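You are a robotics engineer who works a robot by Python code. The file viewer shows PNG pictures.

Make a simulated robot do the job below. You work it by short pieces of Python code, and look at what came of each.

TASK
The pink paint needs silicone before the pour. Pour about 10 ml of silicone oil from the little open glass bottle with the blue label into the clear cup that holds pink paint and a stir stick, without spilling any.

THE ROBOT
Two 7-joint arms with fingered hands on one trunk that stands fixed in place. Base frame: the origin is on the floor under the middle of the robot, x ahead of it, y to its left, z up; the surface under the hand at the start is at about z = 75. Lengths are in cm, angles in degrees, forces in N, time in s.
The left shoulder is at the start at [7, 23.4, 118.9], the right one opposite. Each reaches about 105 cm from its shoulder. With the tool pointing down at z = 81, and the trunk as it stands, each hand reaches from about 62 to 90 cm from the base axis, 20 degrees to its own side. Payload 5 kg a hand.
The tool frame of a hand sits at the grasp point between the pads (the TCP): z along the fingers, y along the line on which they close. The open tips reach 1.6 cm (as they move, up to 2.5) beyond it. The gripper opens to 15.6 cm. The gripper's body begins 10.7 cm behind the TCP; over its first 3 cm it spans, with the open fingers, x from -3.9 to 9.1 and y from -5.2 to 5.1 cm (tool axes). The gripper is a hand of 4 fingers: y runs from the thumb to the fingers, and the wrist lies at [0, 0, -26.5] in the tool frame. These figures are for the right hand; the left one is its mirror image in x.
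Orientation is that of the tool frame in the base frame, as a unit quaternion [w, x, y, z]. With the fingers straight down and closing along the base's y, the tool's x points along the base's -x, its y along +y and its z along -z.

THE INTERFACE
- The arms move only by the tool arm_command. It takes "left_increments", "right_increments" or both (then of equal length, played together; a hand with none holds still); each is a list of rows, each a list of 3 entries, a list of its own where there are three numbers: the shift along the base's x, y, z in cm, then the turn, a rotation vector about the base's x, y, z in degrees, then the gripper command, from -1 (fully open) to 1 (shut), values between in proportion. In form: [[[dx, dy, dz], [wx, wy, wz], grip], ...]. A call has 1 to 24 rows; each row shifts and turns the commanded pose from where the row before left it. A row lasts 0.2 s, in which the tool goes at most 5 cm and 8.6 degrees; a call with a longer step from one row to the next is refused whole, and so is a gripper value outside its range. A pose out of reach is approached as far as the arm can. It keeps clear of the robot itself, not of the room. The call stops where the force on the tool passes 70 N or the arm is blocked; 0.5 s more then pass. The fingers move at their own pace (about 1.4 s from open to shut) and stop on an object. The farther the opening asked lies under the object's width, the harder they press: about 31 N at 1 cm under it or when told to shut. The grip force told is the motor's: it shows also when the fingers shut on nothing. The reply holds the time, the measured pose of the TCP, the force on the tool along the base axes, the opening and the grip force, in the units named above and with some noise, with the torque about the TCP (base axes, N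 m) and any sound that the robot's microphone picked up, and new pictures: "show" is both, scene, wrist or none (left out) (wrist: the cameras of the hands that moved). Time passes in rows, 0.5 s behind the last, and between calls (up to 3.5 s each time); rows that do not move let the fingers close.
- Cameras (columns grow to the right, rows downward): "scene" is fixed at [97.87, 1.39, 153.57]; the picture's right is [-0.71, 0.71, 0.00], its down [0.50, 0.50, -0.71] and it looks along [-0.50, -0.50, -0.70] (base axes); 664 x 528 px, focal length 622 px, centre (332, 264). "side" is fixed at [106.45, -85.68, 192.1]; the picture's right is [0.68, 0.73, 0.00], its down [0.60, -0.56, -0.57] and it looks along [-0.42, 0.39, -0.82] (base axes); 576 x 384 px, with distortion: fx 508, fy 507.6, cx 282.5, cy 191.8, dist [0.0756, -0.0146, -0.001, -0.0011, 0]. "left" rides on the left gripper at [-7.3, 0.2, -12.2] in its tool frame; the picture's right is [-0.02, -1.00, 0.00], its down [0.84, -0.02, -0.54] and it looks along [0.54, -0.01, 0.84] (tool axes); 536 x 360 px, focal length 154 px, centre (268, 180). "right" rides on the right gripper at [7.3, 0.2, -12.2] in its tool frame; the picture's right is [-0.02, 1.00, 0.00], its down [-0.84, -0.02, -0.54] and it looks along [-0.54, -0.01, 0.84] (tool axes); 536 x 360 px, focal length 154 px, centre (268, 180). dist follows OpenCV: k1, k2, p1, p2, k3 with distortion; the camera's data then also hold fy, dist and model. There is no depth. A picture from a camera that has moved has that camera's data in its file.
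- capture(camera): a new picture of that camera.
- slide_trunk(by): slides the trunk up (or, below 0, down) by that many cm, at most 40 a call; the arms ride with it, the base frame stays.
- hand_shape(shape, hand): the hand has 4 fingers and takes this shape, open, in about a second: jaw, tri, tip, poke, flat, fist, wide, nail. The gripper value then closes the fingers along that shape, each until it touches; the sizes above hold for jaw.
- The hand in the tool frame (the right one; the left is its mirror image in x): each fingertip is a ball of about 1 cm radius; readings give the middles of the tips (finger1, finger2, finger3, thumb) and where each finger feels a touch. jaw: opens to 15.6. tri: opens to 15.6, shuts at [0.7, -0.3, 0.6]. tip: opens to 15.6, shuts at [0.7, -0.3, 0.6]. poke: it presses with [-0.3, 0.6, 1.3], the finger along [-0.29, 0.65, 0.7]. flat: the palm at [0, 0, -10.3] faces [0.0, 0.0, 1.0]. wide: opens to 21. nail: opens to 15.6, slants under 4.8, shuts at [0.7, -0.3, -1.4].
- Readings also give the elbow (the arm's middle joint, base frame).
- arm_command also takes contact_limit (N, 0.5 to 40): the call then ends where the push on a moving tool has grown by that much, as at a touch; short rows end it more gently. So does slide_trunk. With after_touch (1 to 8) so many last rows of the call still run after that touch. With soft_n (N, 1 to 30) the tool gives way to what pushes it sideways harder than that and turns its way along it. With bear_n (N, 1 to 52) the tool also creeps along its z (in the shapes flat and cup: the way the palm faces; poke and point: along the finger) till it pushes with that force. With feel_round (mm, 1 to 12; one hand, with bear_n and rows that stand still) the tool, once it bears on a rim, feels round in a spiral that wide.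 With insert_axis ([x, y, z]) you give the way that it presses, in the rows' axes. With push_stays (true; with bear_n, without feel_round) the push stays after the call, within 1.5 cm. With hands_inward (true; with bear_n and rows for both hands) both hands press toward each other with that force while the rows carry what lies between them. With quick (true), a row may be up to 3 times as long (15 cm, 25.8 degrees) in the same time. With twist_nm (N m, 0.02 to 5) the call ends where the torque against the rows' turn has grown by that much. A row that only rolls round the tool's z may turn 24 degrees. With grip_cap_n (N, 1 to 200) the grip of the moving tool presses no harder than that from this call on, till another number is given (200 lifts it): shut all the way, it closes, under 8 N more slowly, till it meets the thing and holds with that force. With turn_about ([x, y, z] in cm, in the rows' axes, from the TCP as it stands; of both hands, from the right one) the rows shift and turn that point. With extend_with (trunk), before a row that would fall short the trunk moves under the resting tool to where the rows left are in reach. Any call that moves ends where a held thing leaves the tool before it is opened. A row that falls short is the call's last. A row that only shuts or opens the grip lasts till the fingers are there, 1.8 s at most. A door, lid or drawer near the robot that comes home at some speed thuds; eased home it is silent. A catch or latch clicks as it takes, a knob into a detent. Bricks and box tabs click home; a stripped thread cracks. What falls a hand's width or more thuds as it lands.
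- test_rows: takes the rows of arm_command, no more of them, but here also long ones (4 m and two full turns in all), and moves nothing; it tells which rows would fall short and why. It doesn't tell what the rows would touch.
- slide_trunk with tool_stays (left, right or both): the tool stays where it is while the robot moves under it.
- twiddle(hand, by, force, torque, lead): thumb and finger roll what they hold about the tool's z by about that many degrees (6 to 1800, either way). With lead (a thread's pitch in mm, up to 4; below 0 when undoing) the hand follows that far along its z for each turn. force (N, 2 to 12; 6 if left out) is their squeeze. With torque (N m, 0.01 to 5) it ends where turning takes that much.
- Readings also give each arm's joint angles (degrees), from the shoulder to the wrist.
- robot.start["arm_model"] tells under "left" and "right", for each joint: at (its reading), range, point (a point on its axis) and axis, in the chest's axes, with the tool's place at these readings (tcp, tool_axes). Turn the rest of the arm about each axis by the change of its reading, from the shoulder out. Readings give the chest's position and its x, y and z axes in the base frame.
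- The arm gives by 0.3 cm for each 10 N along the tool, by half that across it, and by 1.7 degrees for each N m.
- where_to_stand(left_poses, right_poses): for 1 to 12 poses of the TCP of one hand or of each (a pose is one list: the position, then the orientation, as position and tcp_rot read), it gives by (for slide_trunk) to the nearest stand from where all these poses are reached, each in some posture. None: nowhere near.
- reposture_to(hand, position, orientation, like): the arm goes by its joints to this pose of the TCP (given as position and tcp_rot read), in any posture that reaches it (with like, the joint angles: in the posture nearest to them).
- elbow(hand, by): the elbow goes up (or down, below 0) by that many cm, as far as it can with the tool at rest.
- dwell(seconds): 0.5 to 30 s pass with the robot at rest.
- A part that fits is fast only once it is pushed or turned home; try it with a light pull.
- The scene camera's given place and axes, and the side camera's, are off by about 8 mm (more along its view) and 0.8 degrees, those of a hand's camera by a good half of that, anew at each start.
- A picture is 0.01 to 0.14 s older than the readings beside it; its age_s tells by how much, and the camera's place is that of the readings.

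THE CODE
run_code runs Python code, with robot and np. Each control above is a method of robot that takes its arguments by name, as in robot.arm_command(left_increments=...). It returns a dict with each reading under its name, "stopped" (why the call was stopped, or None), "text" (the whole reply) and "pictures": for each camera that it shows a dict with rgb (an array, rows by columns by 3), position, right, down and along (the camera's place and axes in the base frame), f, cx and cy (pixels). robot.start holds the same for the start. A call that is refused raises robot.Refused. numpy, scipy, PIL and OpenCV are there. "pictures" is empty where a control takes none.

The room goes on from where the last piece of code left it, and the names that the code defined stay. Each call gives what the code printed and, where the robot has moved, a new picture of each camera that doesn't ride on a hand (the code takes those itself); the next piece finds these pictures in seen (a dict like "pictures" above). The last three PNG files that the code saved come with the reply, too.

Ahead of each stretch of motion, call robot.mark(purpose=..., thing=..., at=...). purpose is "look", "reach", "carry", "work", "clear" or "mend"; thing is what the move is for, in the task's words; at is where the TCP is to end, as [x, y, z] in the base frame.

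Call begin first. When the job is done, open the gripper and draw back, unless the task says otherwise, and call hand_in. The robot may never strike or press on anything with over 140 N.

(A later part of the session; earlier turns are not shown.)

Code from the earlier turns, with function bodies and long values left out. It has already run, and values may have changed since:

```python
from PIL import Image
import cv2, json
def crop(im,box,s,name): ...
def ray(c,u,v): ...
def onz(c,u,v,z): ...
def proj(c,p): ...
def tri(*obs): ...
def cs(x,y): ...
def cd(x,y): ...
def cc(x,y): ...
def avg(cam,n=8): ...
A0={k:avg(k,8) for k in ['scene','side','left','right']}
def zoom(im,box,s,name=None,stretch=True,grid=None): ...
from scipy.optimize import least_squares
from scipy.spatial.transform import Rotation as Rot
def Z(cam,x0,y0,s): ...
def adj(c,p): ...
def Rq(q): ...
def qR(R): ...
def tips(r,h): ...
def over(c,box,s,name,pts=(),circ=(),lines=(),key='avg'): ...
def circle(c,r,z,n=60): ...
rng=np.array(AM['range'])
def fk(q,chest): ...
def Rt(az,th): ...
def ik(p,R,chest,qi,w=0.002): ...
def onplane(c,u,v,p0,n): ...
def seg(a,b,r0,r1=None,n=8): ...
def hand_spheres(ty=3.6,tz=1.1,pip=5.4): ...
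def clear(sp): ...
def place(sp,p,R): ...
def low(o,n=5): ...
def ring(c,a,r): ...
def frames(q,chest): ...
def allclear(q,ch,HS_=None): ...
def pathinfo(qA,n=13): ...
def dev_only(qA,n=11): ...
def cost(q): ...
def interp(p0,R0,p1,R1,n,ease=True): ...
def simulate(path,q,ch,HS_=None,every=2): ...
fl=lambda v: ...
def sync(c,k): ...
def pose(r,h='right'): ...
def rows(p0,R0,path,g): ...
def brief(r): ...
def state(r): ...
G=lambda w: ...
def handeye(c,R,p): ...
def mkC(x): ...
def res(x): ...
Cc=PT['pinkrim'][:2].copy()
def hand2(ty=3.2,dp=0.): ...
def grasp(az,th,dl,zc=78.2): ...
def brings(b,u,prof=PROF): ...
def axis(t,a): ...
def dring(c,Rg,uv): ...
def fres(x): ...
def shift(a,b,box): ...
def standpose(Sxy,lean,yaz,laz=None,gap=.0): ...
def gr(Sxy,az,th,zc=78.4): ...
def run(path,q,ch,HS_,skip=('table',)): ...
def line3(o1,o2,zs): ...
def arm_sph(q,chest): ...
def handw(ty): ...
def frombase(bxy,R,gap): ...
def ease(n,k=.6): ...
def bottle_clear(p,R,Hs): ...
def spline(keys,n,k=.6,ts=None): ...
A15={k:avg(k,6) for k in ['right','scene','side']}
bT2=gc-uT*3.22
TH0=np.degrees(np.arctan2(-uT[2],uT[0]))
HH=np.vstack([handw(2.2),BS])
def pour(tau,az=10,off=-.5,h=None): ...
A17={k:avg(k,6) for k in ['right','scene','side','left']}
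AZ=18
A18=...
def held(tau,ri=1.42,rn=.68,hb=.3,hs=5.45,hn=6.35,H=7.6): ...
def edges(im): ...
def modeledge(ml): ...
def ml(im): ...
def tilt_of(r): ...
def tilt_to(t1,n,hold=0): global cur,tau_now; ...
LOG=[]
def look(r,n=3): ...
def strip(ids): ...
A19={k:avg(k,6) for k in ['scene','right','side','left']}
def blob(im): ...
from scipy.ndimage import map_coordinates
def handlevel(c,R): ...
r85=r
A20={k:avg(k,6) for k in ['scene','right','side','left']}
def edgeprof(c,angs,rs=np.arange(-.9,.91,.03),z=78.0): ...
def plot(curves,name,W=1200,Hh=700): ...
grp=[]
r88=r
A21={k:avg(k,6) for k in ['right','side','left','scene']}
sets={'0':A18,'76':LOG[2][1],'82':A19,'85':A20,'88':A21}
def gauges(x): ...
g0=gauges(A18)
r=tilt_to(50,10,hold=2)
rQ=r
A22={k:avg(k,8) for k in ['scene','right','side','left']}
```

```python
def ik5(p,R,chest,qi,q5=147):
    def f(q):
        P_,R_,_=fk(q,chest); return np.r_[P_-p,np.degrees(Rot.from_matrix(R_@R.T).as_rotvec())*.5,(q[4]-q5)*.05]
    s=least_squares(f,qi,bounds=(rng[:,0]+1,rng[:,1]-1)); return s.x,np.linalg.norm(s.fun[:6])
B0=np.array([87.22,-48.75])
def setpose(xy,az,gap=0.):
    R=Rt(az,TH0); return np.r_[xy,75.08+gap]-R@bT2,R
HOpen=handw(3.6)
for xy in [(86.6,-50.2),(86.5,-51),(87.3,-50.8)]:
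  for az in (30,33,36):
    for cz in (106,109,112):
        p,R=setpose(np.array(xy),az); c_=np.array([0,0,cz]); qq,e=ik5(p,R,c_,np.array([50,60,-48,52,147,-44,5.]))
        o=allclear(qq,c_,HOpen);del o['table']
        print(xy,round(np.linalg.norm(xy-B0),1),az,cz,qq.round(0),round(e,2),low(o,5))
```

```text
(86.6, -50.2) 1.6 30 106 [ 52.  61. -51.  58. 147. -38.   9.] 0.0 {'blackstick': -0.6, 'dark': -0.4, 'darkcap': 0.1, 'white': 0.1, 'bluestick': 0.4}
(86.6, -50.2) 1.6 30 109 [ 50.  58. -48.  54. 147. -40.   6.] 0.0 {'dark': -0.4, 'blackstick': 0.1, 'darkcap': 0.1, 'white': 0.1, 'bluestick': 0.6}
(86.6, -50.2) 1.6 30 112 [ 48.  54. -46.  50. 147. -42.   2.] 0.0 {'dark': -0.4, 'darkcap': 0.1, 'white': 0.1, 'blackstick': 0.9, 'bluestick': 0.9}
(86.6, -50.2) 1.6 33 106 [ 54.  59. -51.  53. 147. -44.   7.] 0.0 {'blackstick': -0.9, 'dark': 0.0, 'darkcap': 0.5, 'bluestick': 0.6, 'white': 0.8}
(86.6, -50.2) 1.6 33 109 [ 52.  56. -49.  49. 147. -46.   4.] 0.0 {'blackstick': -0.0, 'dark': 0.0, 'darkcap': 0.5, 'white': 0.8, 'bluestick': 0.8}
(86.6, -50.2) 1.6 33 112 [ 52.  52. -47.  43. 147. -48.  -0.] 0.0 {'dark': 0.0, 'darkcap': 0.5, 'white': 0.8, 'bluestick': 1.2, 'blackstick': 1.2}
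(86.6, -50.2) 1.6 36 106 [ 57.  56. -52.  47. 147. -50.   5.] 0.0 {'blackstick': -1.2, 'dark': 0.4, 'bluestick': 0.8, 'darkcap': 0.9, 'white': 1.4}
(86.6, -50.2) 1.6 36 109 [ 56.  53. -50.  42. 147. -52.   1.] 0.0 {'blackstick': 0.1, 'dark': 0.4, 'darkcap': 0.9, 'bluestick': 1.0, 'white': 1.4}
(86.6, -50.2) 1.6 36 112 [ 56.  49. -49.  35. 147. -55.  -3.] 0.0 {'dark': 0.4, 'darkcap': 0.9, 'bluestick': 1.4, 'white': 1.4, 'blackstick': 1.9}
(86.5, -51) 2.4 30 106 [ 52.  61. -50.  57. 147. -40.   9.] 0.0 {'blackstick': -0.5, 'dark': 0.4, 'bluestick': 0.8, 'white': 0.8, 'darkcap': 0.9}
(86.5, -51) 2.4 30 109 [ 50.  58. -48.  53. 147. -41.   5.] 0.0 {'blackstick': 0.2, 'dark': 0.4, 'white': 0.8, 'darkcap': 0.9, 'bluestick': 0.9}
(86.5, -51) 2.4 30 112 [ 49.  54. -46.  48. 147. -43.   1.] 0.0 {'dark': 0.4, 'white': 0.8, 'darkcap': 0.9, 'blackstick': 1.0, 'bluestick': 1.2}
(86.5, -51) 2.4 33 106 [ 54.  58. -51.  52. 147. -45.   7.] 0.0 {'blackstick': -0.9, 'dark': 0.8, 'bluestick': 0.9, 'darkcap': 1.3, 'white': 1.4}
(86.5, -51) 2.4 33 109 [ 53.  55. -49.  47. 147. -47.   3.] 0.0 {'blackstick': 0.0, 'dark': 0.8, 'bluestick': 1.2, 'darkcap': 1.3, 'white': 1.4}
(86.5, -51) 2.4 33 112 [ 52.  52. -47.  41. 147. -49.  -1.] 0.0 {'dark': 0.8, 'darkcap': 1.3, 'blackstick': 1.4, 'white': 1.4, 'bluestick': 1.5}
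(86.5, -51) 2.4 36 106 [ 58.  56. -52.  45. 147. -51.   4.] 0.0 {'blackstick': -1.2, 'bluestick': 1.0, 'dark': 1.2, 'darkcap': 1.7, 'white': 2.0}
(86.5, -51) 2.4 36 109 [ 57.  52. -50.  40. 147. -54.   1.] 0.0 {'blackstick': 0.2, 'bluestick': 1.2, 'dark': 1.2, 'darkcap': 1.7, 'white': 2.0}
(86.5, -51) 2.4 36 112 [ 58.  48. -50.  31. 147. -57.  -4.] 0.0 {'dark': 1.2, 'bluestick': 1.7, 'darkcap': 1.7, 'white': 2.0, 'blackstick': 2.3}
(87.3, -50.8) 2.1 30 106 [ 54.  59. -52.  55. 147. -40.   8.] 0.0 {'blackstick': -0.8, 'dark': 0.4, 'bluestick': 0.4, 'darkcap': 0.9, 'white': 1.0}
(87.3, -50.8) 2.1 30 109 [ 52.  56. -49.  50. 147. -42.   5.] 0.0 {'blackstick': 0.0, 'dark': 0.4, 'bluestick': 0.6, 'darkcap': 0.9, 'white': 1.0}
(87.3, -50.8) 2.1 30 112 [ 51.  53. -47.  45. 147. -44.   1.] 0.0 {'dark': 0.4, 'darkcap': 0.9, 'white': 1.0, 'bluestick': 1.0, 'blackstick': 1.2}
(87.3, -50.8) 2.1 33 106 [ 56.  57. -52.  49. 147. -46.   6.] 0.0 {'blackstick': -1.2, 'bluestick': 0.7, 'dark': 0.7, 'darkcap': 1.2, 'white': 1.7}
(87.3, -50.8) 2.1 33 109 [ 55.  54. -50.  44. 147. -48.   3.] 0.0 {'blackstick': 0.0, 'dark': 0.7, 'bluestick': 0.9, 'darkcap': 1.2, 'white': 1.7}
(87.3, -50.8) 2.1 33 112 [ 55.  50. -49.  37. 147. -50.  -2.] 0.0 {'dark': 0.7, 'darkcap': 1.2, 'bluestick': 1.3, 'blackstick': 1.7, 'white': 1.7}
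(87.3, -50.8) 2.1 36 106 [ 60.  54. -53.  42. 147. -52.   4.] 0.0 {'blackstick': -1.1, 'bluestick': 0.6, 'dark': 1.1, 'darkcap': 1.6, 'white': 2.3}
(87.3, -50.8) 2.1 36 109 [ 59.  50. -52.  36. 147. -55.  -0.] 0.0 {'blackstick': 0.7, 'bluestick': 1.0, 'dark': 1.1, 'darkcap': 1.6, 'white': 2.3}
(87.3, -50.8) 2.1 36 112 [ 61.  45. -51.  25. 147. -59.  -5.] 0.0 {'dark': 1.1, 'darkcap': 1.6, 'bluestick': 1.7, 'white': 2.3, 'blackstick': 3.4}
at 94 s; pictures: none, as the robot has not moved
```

```python
q,ch=state(rQ);pQ,RQ=pose(rQ)
XY=np.array([86.4,-51.2]);pZ,RZ=setpose(XY,34.5)
DZ=7.5
keys=[(pQ,RQ),(np.array([55.5,-37.6,95.5]),Rt(AZ,55)),(np.array([68,-44,98.8]),Rt(24,41)),(pZ+[-2.6,1.3,19.0],Rt(32,22)),(pZ+[0,0,14.6],Rt(34.5,TH0+1.5)),(pZ+[0,0,11.3],RZ),(pZ+[0,0,DZ+.6],RZ)]
path=spline(keys,24,.85)
qq=q.copy()
for p,R in path:
    qq,e=ik(p,R,ch,qq); print(p.round(1),qq.round(0),round(e,2),low(allclear(qq,ch,HH),3))
rw=rows(pQ,RQ,path,1.)
print(max(np.linalg.norm(x[0]) for x in rw),max(np.linalg.norm(x[1]) for x in rw))
print(robot.test_rows(right_increments=rw)['text'])
for d in (2,4,6,7.5): print(d,low(allclear(qq,ch-[0,0,d],HH),6))
```

```text
[ 52.4 -37.2  89. ] [ 52. 105. -70. 140.  71. -47. 116.] 0.0 {'pinkcup': 1.9, 'pinkstick': 2.7, 'bluecup': 6.6}
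[ 52.7 -37.2  89.8] [ 52. 105. -70. 140.  71. -47. 116.] 0.0 {'pinkcup': 2.5, 'pinkstick': 2.5, 'bluecup': 7.3}
[ 53.1 -37.2  91. ] [ 53. 106. -69. 140.  72. -46. 116.] 0.0 {'pinkstick': 2.5, 'pinkcup': 3.4, 'bluecup': 8.3}
[ 53.7 -37.2  92.5] [ 54. 107. -68. 141.  73. -46. 115.] 0.0 {'pinkstick': 2.9, 'pinkcup': 4.7, 'bluecup': 9.6}
[ 54.5 -37.3  94.1] [ 55. 107. -68. 141.  74. -45. 115.] 0.0 {'pinkstick': 3.8, 'pinkcup': 6.3, 'bluecup': 11.1}
[ 55.7 -37.7  95.7] [ 56. 107. -67. 140.  75. -43. 114.] 0.0 {'pinkstick': 3.9, 'pinkcup': 7.8, 'bluestick': 12.3}
[ 57.3 -38.4  96.9] [ 57. 107. -66. 138.  77. -42. 111.] 0.0 {'pinkstick': 3.6, 'pinkcup': 9.0, 'bluestick': 13.0}
[ 59.4 -39.4  97.8] [ 58. 105. -66. 134.  79. -40. 108.] 0.0 {'pinkstick': 3.6, 'pinkcup': 9.9, 'white': 13.1}
[ 61.9 -40.8  98.3] [ 58. 103. -66. 130.  82. -38. 102.] 0.0 {'pinkstick': 4.4, 'pinkcup': 10.7, 'white': 11.4}
[ 64.8 -42.4  98.6] [ 59. 100. -66. 124.  87. -36.  95.] 0.0 {'pinkstick': 5.9, 'white': 9.7, 'pinkcup': 12.1}
[ 67.8 -43.9  98.8] [ 59.  96. -66. 118.  92. -34.  87.] 0.0 {'pinkstick': 7.6, 'white': 8.4, 'darkcap': 10.6}
[ 70.9 -45.3  99. ] [ 60.  92. -65. 111.  98. -33.  79.] 0.0 {'white': 8.2, 'darkcap': 8.5, 'pinkstick': 9.6}
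[ 73.9 -46.5  99.2] [ 60.  88. -64. 104. 104. -33.  70.] 0.0 {'darkcap': 7.3, 'white': 8.4, 'dark': 9.7}
[ 76.7 -47.6  99.3] [ 60.  83. -63.  96. 111. -33.  60.] 0.0 {'darkcap': 6.7, 'white': 8.7, 'dark': 9.4}
[ 79.3 -48.6  99. ] [ 59.  79. -61.  89. 118. -34.  50.] 0.0 {'darkcap': 6.6, 'hub': 8.0, 'dark': 9.2}
[ 81.5 -49.4  98.4] [ 57.  74. -57.  81. 125. -36.  40.] 0.0 {'hub': 6.0, 'darkcap': 6.6, 'column': 8.8}
[ 83.3 -50.2  97.4] [ 56.  69. -53.  72. 131. -39.  31.] 0.0 {'hub': 4.3, 'darkcap': 6.2, 'column': 7.1}
[ 84.8 -50.9  96.1] [ 54.  64. -49.  63. 135. -43.  22.] 0.0 {'hub': 3.0, 'leg1': 4.9, 'darkcap': 5.4}
[ 85.7 -51.3  94.4] [ 53.  59. -46.  56. 137. -47.  15.] 0.0 {'hub': 2.4, 'leg1': 3.7, 'leg2': 4.3}
[ 86.  -51.5  92.5] [ 52.  56. -43.  50. 139. -49.   9.] 0.0 {'hub': 3.0, 'leg1': 3.3, 'darkcap': 3.4}
[ 86.  -51.5  90.6] [ 51.  54. -42.  46. 140. -50.   6.] 0.0 {'darkcap': 2.7, 'leg1': 3.2, 'dark': 3.5}
[ 86.  -51.5  88.7] [ 51.  52. -41.  43. 140. -52.   3.] 0.0 {'dark': 2.4, 'white': 2.6, 'darkcap': 2.6}
[ 86.  -51.5  87.3] [ 51.  50. -40.  40. 140. -53.   1.] 0.0 {'white': 2.1, 'dark': 2.2, 'darkcap': 2.6}
[ 86.  -51.5  86.5] [ 52.  49. -40.  38. 140. -54.  -0.] 0.0 {'white': 2.0, 'dark': 2.2, 'darkcap': 2.3}
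3.438735846978827 3.5457304279677255
every row is in reach
right fingertips at the last pose, as now bent (base frame): [[88.1, -52.7, 88.3], [87.3, -53.3, 84.0], [84.8, -49.6, 84.0], [85.6, -49.1, 88.3]]
2 {'white': 2.0, 'darkcap': 2.2, 'dark': 2.2, 'leg1': 3.5, 'leg2': 4.7, 'hub': 4.8}
4 {'dark': 1.7, 'white': 1.9, 'darkcap': 2.2, 'table': 3.6, 'leg1': 3.7, 'bluestick': 4.7}
6 {'table': 1.6, 'dark': 1.7, 'white': 1.8, 'darkcap': 2.2, 'bluestick': 2.8, 'blackstick': 2.9}
7.5 {'table': 0.1, 'blackstick': 1.4, 'bluestick': 1.4, 'dark': 1.7, 'white': 1.8, 'darkcap': 2.2}
at 94 s; pictures: scene, side
```

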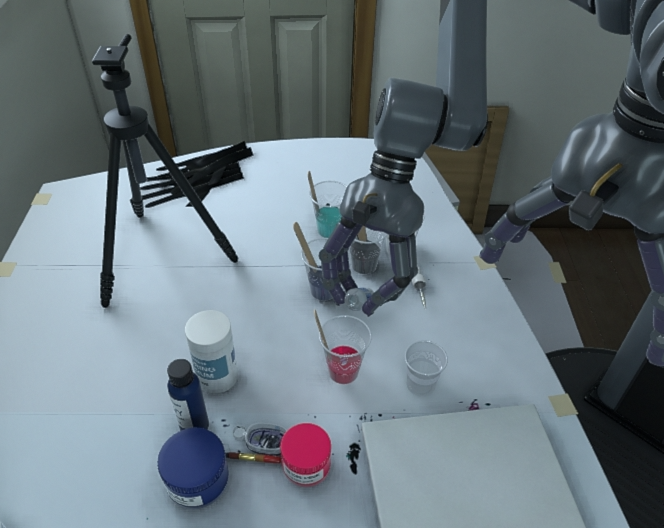

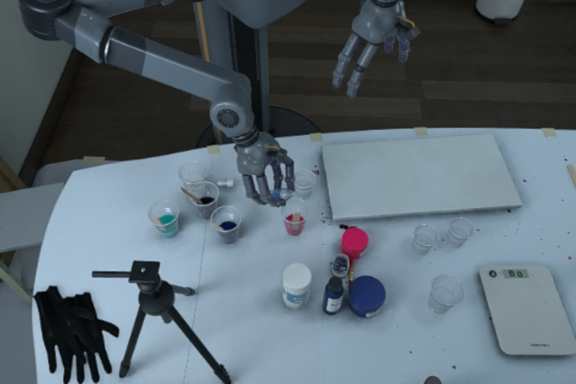

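```python
robot.mark(purpose='carry',thing='little glass bottle with the blue label',at=fl(pZ.round(1)))
r=robot.arm_command(right_increments=rw); brief(r); rR=r; print(path[-1][0])
q,ch=state(r);pR,RR=pose(r)
for d in (0,4,7.5): print(d,low(allclear(q,ch-[0,0,d],HH),6))
print('bottle base',pR+RR@bT2,'tilt',tilt_of(r))
A23={k:avg(k,4) for k in ['right','scene']}
Image.fromarray(np.hstack([zoom(x['right']['avg'],(235,115,305,215),8) for x in (A17,A23)])).save('a.png')
zoom(A23['scene']['avg'],(290,290,450,420),6,'b.png')
```

```text
stopped None
t: 99.6
right_position: [86.03, -51.49, 86.13]
right_tcp_rot: [-0.18, 0.749, 0.233, 0.594]
right_ft_force: [-0.4, 0.0, 0.2]
right_ft_torque: [-0.04, 0.03, -0.03]
right_width: 2.69
right_grip_force: 12.3
right_shape: jaw
right_fingertips: [[2.21, 2.14, 0.55], [-2.2, 2.1, 0.55], [-2.21, -2.17, 0.63], [2.18, -2.21, 0.61]]
right_touch: [[2.28, 1.51, 0.55], [-2.11, 1.47, 0.79], [-2.15, -1.52, 0.89], [2.08, -1.55, 0.3]]
right_joint angles: [51.4, 48.8, -40.6, 37.7, 140.9, -53.0, -1.3]
right_elbow: [27.87, -48.6, 106.64]
right joints allow a turn about the tool's z of: [180.0, -180.0]
chest position: [0.03, -0.11, 120.16]
[ 85.98804785 -51.50940733  86.49715359]
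0 {'white': 1.9, 'dark': 2.1, 'darkcap': 2.2, 'leg1': 3.5, 'hub': 4.3, 'leg2': 4.7}
4 {'dark': 1.6, 'white': 1.8, 'darkcap': 2.1, 'table': 3.3, 'leg1': 3.7, 'bluestick': 4.5}
7.5 {'table': -0.2, 'blackstick': 1.2, 'bluestick': 1.3, 'dark': 1.6, 'white': 1.8, 'darkcap': 2.1}
bottle base [ 86.46392339 -51.19723599  82.81413735] tilt 0.30962877954251444
at 100 s; pictures: scene, side, a.png, b.png
```

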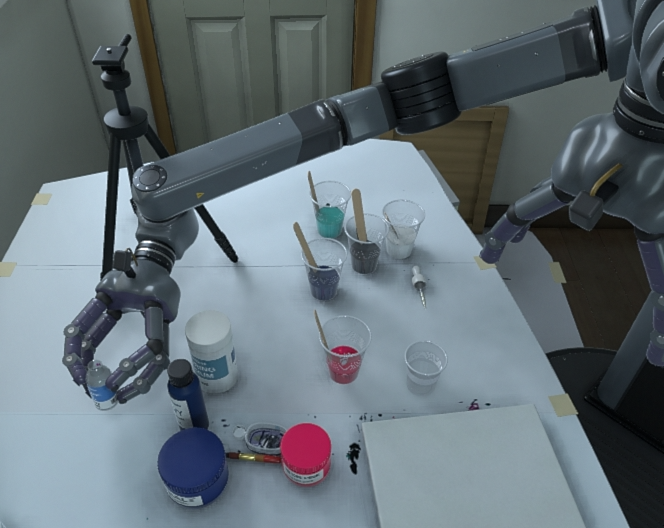

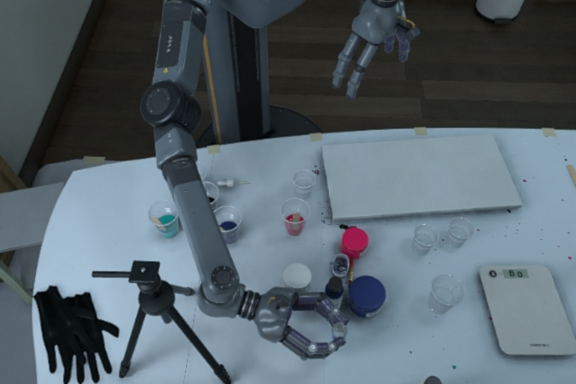

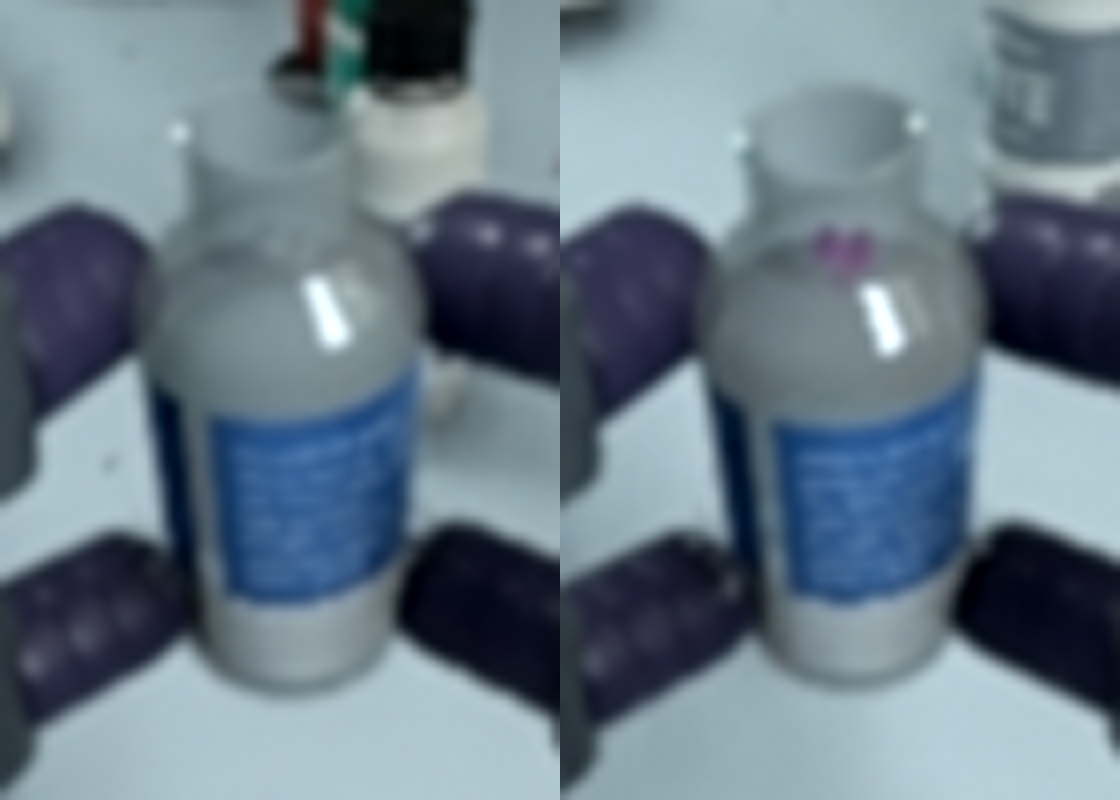

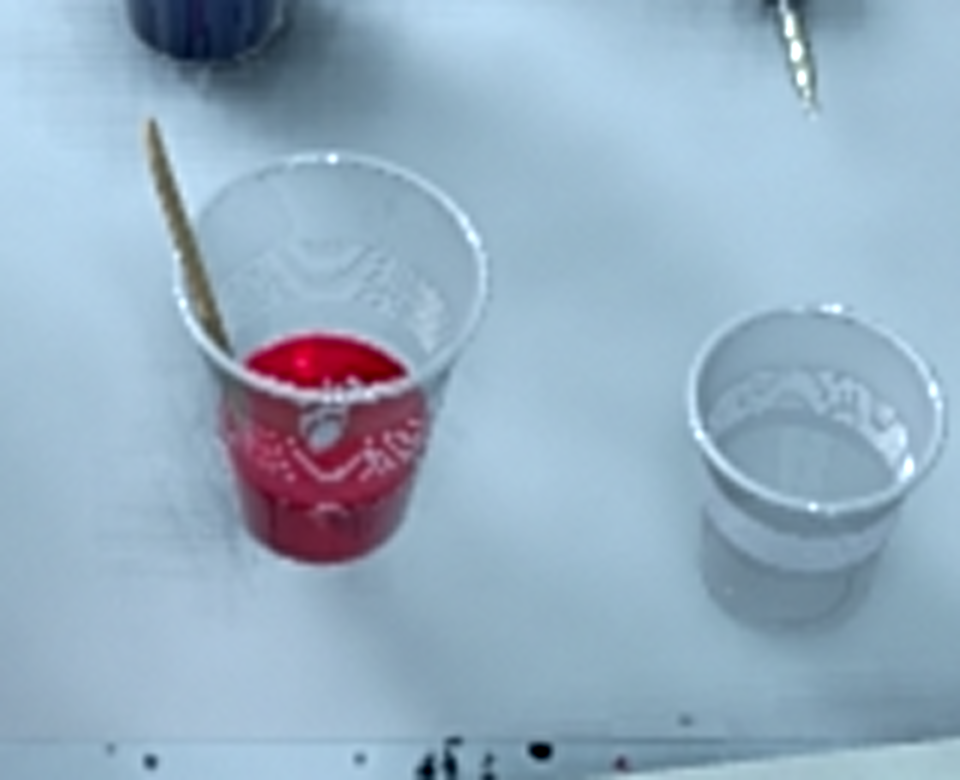

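```python
r=robot.slide_trunk(by=-6.8)
p,R=pose(r);gap=(p+R@bT2)[2]-75.08;print('gap',gap,low(allclear(*state(r),HH),6))
n1=max(0,int((gap-.25)/.25))
rw=[[[0,0,-.25],[0,0,0],1.]]*n1+[[[0,0,-.1],[0,0,0],1.]]*8
r=robot.arm_command(right_increments=rw,contact_limit=2.5); brief(r); rT=r
p,R=pose(r);print('base',p+R@bT2,low(allclear(*state(r),HOpen),6))
A24={k:avg(k,3) for k in ['right','scene']}
Image.fromarray(np.hstack([zoom(x['right']['avg'],(235,115,305,215),8) for x in (A15,A24)])).save('a.png')
```

```text
gap 0.9940929900236455 {'table': 0.7, 'dark': 1.5, 'white': 1.7, 'bluestick': 2.0, 'darkcap': 2.0, 'blackstick': 2.1}
stopped stopped in row 9 (right hand): the force on the tool changed by as much as was asked; the commanded pose now lies on the row's line, as far along as the tool got
t: 103.4
right_position: [86.04, -51.42, 78.39]
right_tcp_rot: [-0.18, 0.749, 0.233, 0.594]
right_ft_force: [0.6, -0.2, 0.8]
right_ft_torque: [-0.02, -0.02, 0.0]
right_width: 2.69
right_grip_force: 12.1
right_shape: jaw
right_fingertips: [[2.21, 2.14, 0.55], [-2.2, 2.1, 0.55], [-2.21, -2.17, 0.63], [2.18, -2.21, 0.61]]
right_touch: [[2.16, 1.51, 0.5], [-2.15, 1.51, 0.84], [-2.14, -1.54, 0.79], [2.04, -1.55, 0.32]]
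right_joint angles: [51.9, 47.1, -39.7, 34.6, 139.9, -54.2, -2.7]
right_elbow: [28.56, -47.49, 99.78]
right joints allow a turn about the tool's z of: [180.0, -170.0]
chest position: [0.03, 0.03, 113.51]
stopped in row 9 (right hand): the force on the tool changed by as much as was asked; the commanded pose now lies on the row's line, as far along as the tool got
base [ 86.47392339 -51.12723599  75.07413735] {'table': 0.1, 'dark': 1.1, 'bluestick': 1.2, 'darkcap': 1.6, 'white': 1.7, 'blackstick': 1.8}
at 103 s; pictures: scene, side, a.png
```

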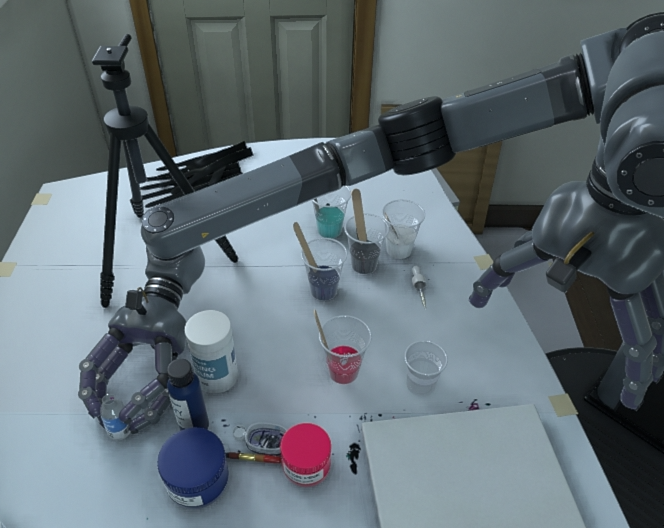

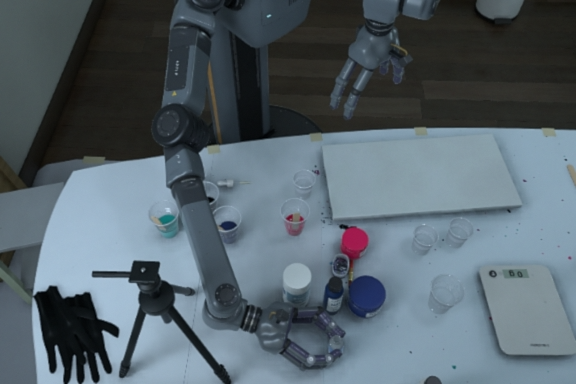

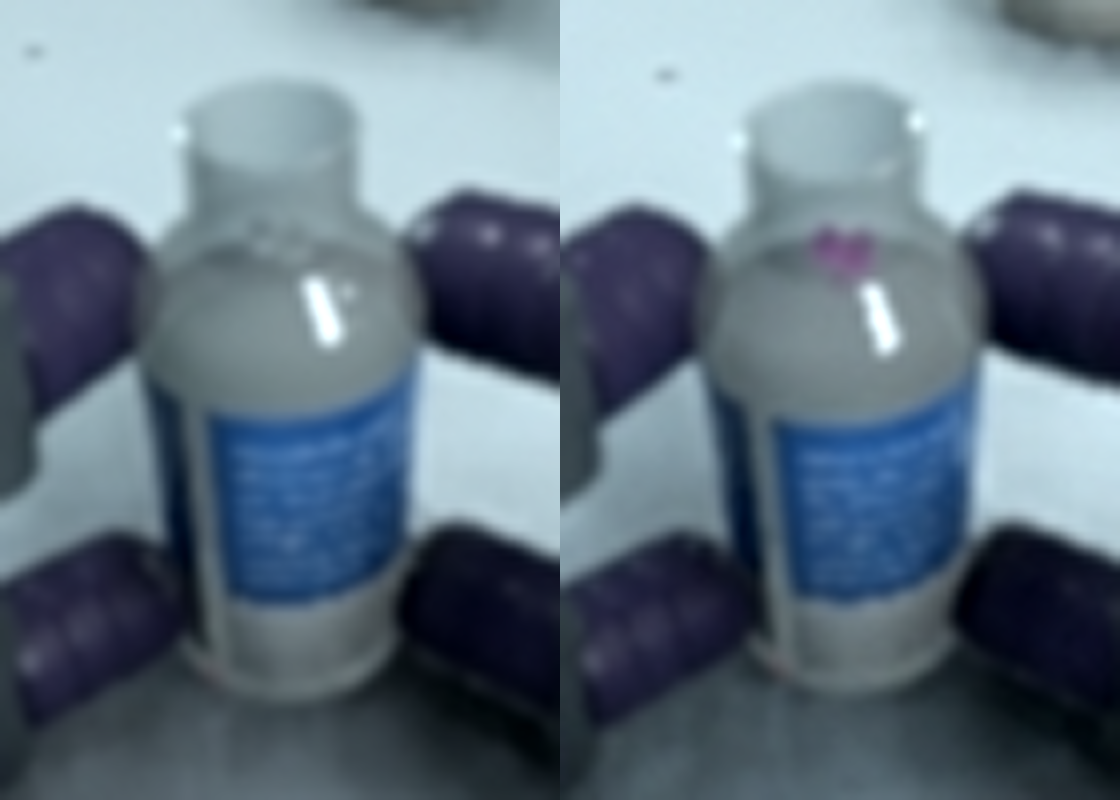

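```python
robot.mark(purpose='clear',thing='little glass bottle with the blue label',at=[78.,-47.,104.])
r=robot.arm_command(right_increments=[[[0,0,0],[0,0,0],G(5.2)],[[0,0,0],[0,0,0],G(5.2)]]); brief(r); rU=r
A25={k:avg(k,3) for k in ['right','scene']}
zoom(A25['right']['avg'],(215,115,325,225),8,'a.png')
q,ch=state(r);pU,RU=pose(r);Sb=(pU+RU@bT2)[:2]
keys=[(pU,RU),(pU+[0,0,4],RU),(pU+[0,0,8],Rt(34.5,15)),(pU+[-.5,.3,13.5],Rt(33,20)),(pU+[-3,1.8,20],Rt(30,29)),(np.array([78,-47,104.]),Rt(24,40))]
path=spline(keys,12,.7)
gs=[G(5.2) if p[2]<95 else -1. for p,R in path]
qq=q.copy()
for (p,R),g in zip(path,gs):
    qq,e=ik(p,R,ch,qq); print(p.round(1),qq.round(0),round(e,2),low(allclear(qq,ch,HOpen if g>0 else handw(8.8)),3),bottle_clear(p,R,HOpen))
rw=rows(pU,RU,path,gs);print(robot.test_rows(right_increments=rw)['text'])
```

```text
stopped None
t: 104.7
right_position: [86.15, -51.5, 78.29]
right_tcp_rot: [-0.179, 0.749, 0.232, 0.594]
right_ft_force: [-0.1, 1.1, 0.0]
right_mean force: [-0.12, -0.13, 0.7]
right_ft_torque: [0.02, 0.0, 0.01]
right_width: 5.17
right_grip_force: 0.1
right_shape: jaw
right_fingertips: [[2.25, 3.43, 0.58], [-2.23, 3.47, 0.62], [-2.1, -3.49, 0.62], [2.21, -3.49, 0.64]]
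right_joint angles: [51.9, 47.0, -39.6, 34.5, 139.9, -54.3, -2.7]
right_elbow: [28.48, -47.4, 99.78]
right joints allow a turn about the tool's z of: [180.0, -170.0]
chest position: [0.06, 0.01, 113.51]
[ 86.1 -51.5  80. ] [ 51.  49. -40.  39. 140. -52.  -0.] 0.0 {'dark': 1.1, 'darkcap': 1.6, 'table': 1.7} 0.97
[ 86.2 -51.5  82.7] [ 51.  53. -42.  45. 141. -50.   3.] 0.0 {'dark': 1.1, 'darkcap': 1.6, 'white': 1.9} 0.97
[ 86.2 -51.5  85.6] [ 52.  56. -44.  50. 139. -49.   9.] 0.0 {'dark': 1.5, 'darkcap': 1.7, 'white': 2.0} 1.79
[ 86.  -51.4  88.7] [ 55.  59. -47.  56. 136. -47.  16.] 0.0 {'dark': 1.8, 'darkcap': 1.9, 'white': 2.5} 3.54
[ 85.7 -51.2  91.8] [ 58.  64. -51.  63. 131. -44.  26.] 0.0 {'darkcap': 2.0, 'hub': 3.3, 'dark': 3.7} 6.19
[ 84.9 -50.7  94.7] [ 61.  68. -54.  70. 124. -43.  37.] 0.0 {'darkcap': 3.8, 'hub': 4.2, 'dark': 6.1} 8.95
[ 83.7 -50.   97.3] [ 65.  71. -57.  77. 117. -43.  48.] 0.0 {'darkcap': 5.2, 'hub': 5.7, 'dark': 8.0} 11.55
[ 82.3 -49.2  99.5] [ 67.  73. -58.  83. 109. -45.  58.] 0.0 {'darkcap': 7.5, 'hub': 7.5, 'dark': 10.3} 13.84
[ 80.9 -48.5 101.2] [ 69.  76. -59.  88. 104. -47.  67.] 0.0 {'darkcap': 9.5, 'hub': 10.0, 'dark': 12.2} 15.82
[ 79.6 -47.8 102.5] [ 71.  77. -60.  92.  99. -50.  74.] 0.0 {'darkcap': 11.2, 'hub': 12.2, 'dark': 13.7} 17.48
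[ 78.6 -47.3 103.4] [ 72.  78. -60.  94.  97. -52.  78.] 0.0 {'darkcap': 12.4, 'hub': 13.6, 'white': 14.9} 18.74
[ 78. -47. 104.] [ 73.  78. -60.  96.  95. -54.  81.] 0.0 {'darkcap': 13.2, 'hub': 14.5, 'white': 15.5} 19.54
every row is in reach
right fingertips at the last pose, as now bent (base frame): [[81.0, -49.4, 105.5], [78.4, -50.6, 102.1], [75.6, -44.2, 102.1], [78.2, -43.0, 105.5]]
at 105 s; pictures: scene, side, a.png
```

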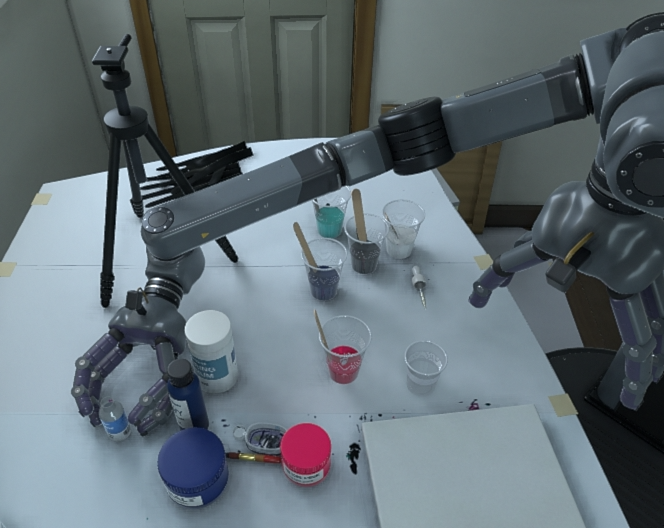

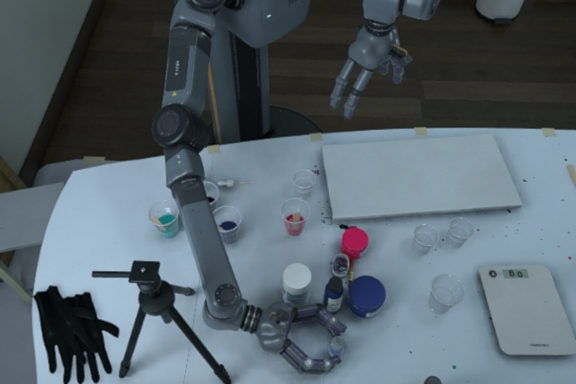

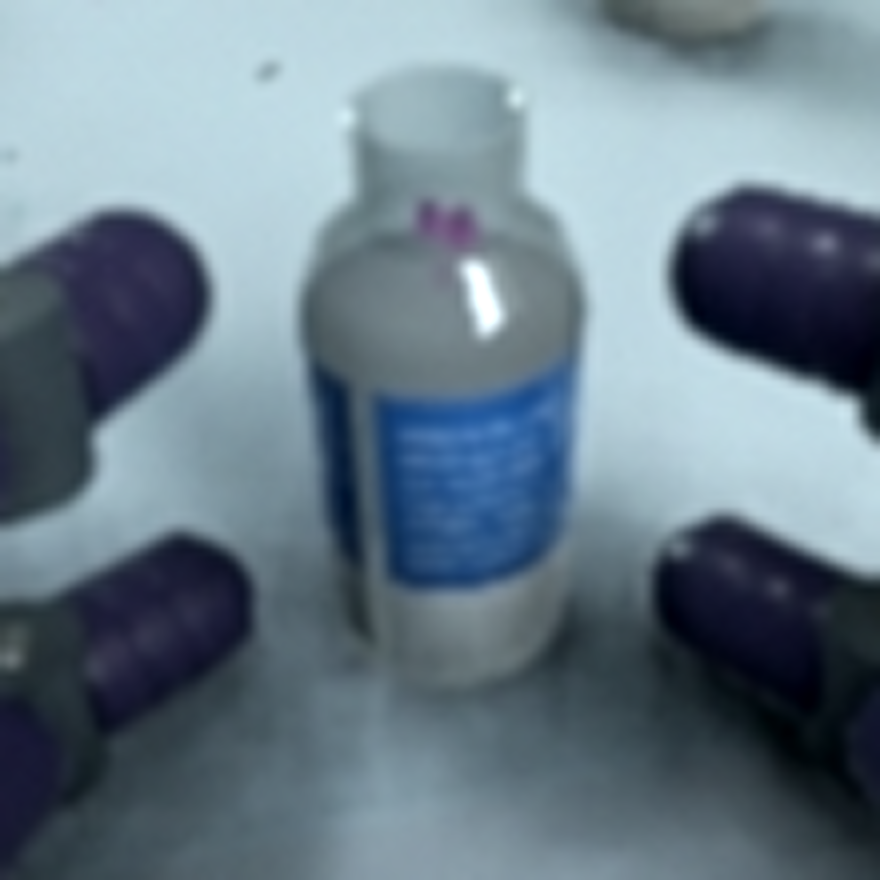

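```python
gs=[G(5.2) if p[2]<98.5 else -1. for p,R in path]
r=robot.arm_command(right_increments=rows(pU,RU,path,gs)); brief(r)
A26={k:avg(k,8) for k in ['scene','side','right']}
g=gauges(A26)-g0; far=g[:2].mean(); dh=(far-g[2])/2*np.tan(np.radians(53.1)); dr=(far+g[2])/2
print(g.round(3),'ml centre',round(np.pi*(2.58+dr/2)**2*dh,1),'ml far',round(far/.043,1))
Image.fromarray(np.hstack([zoom(x['scene']['avg'],(80,160,460,520),2,stretch=False) for x in (A0,A26)])).save('a.png')
d=np.abs(A26['scene']['avg']-A0['scene']['avg']).mean(2);Image.fromarray((d*4).clip(0,255).astype(np.uint8)).resize((1328,1056)).save('b.png')
zoom(A26['right']['avg'],(0,0,536,360),2,'c.png')
```

```text
stopped None
t: 107.6
right_position: [77.79, -47.03, 104.19]
right_tcp_rot: [-0.089, 0.887, 0.186, 0.414]
right_ft_force: [0.3, -0.4, 0.7]
right_ft_torque: [-0.03, 0.02, -0.01]
right_width: 15.51
right_grip_force: 0.0
right_shape: jaw
right_fingertips: [[2.17, 8.83, 0.6], [-2.24, 8.72, 0.64], [-2.16, -8.86, 0.67], [2.23, -8.83, 0.62]]
right_joint angles: [72.9, 78.6, -59.7, 96.1, 95.2, -54.0, 81.2]
right_elbow: [16.74, -57.12, 112.16]
right joints allow a turn about the tool's z of: [90.0, -250.0]
chest position: [-0.03, -0.0, 113.44]
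[ 0.379  0.424 -0.358] ml centre 10.7 ml far 9.3
at 108 s; pictures: scene, side, a.png, b.png, c.png
```

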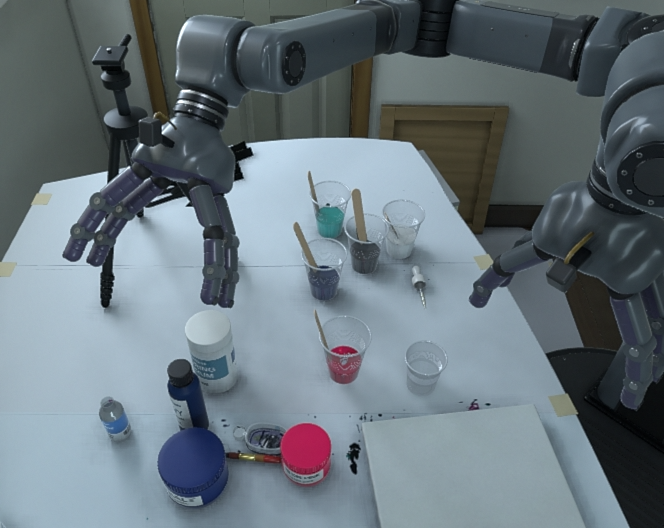

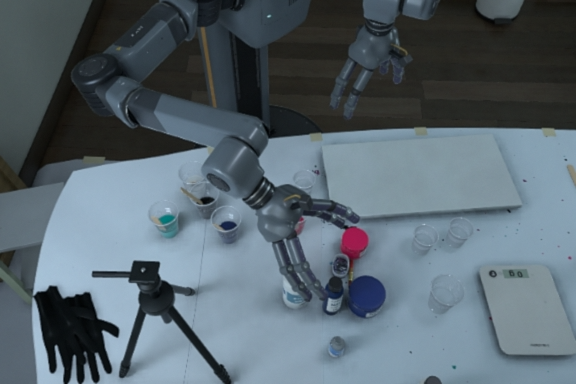

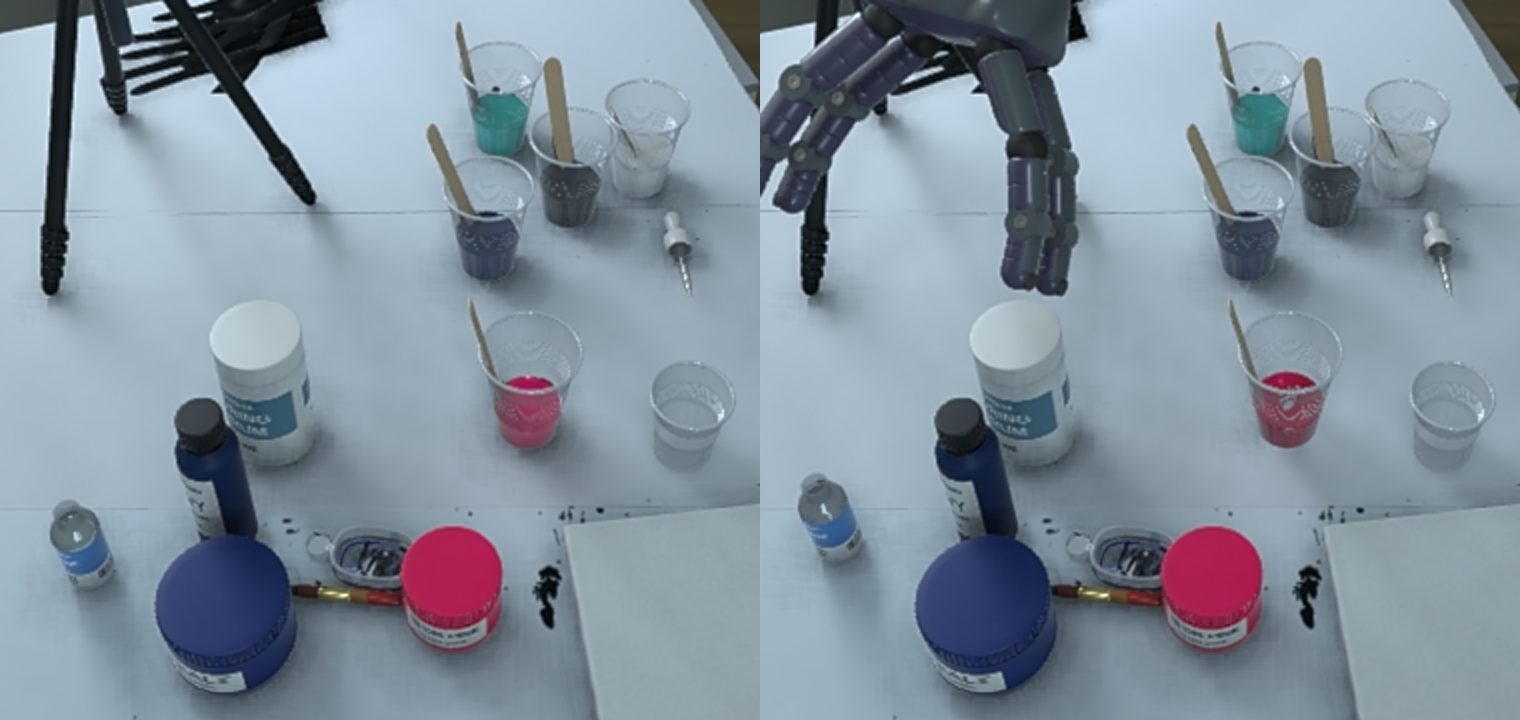

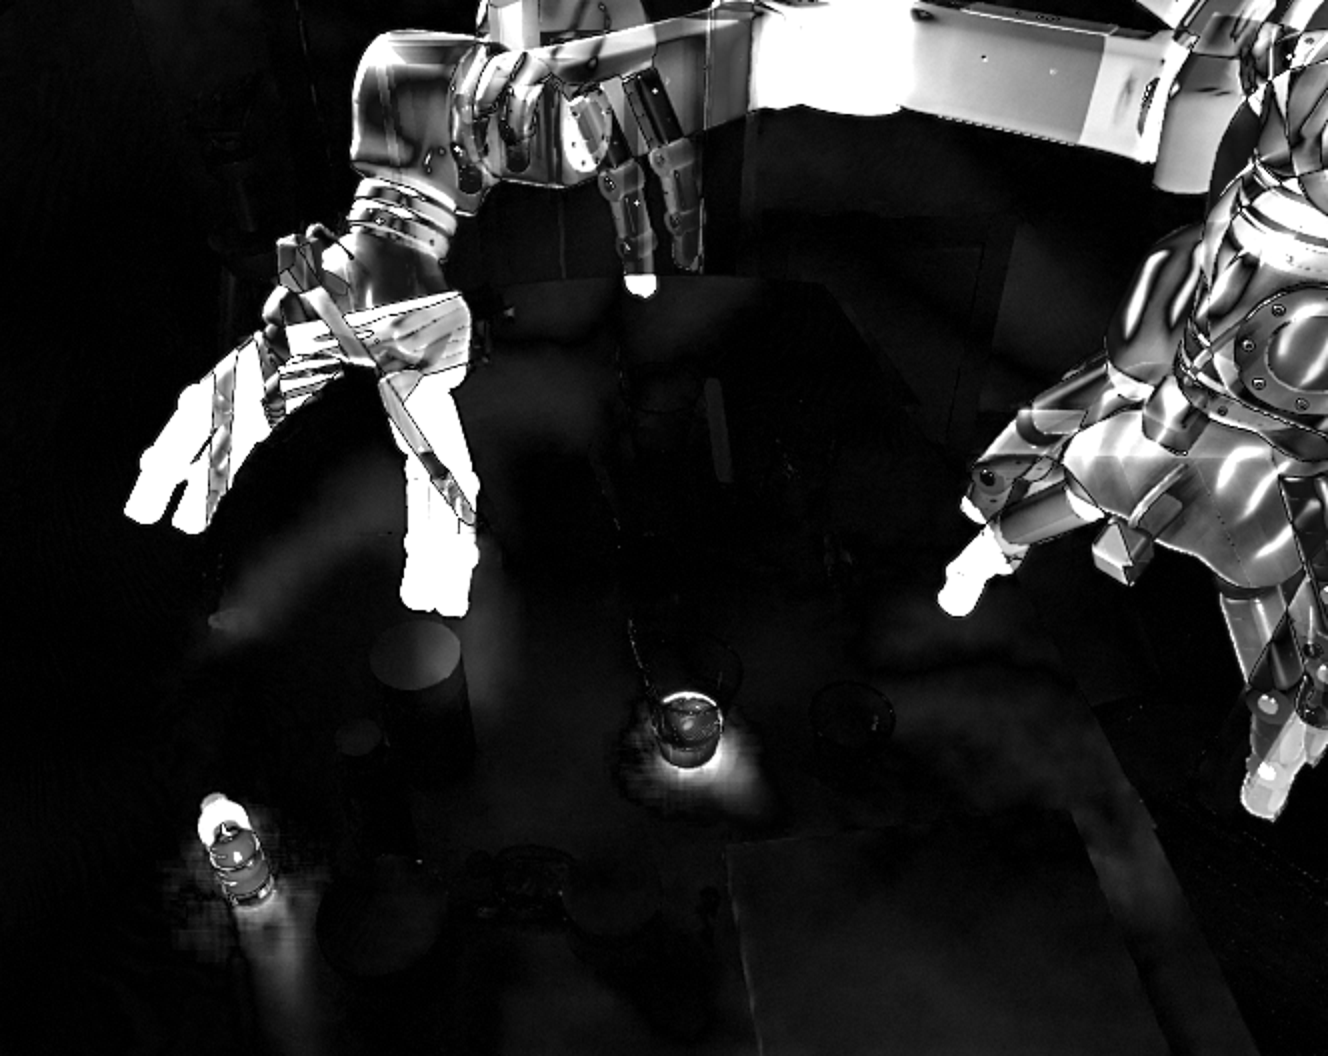

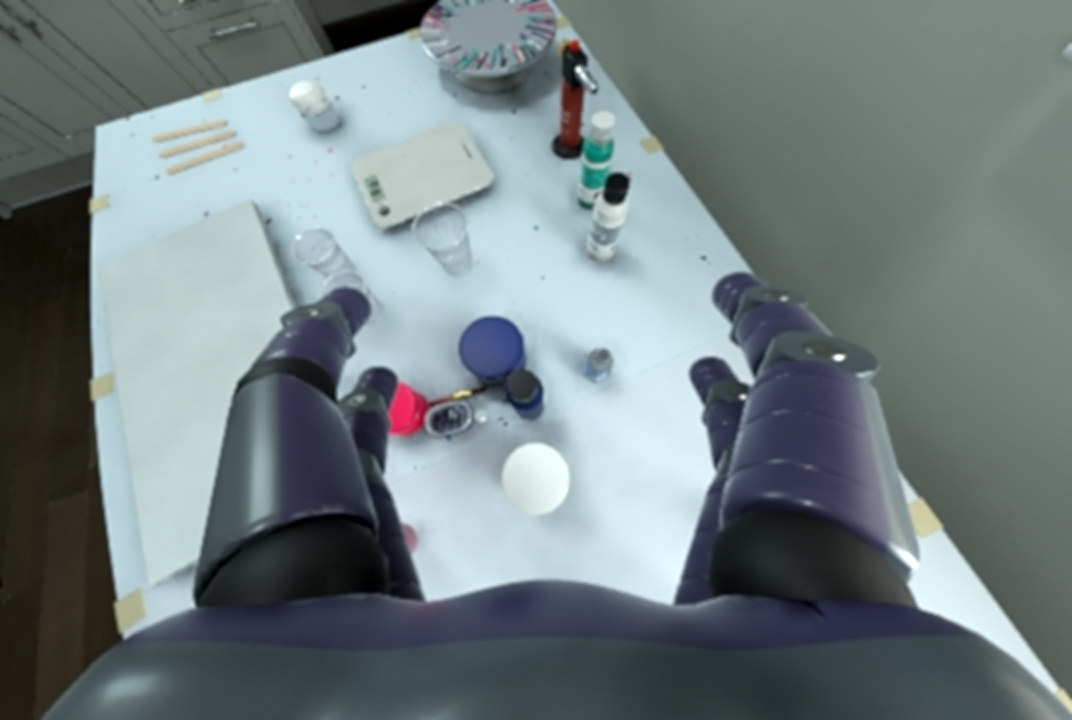

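Request:
hand_in()

```text
Handed in.
```

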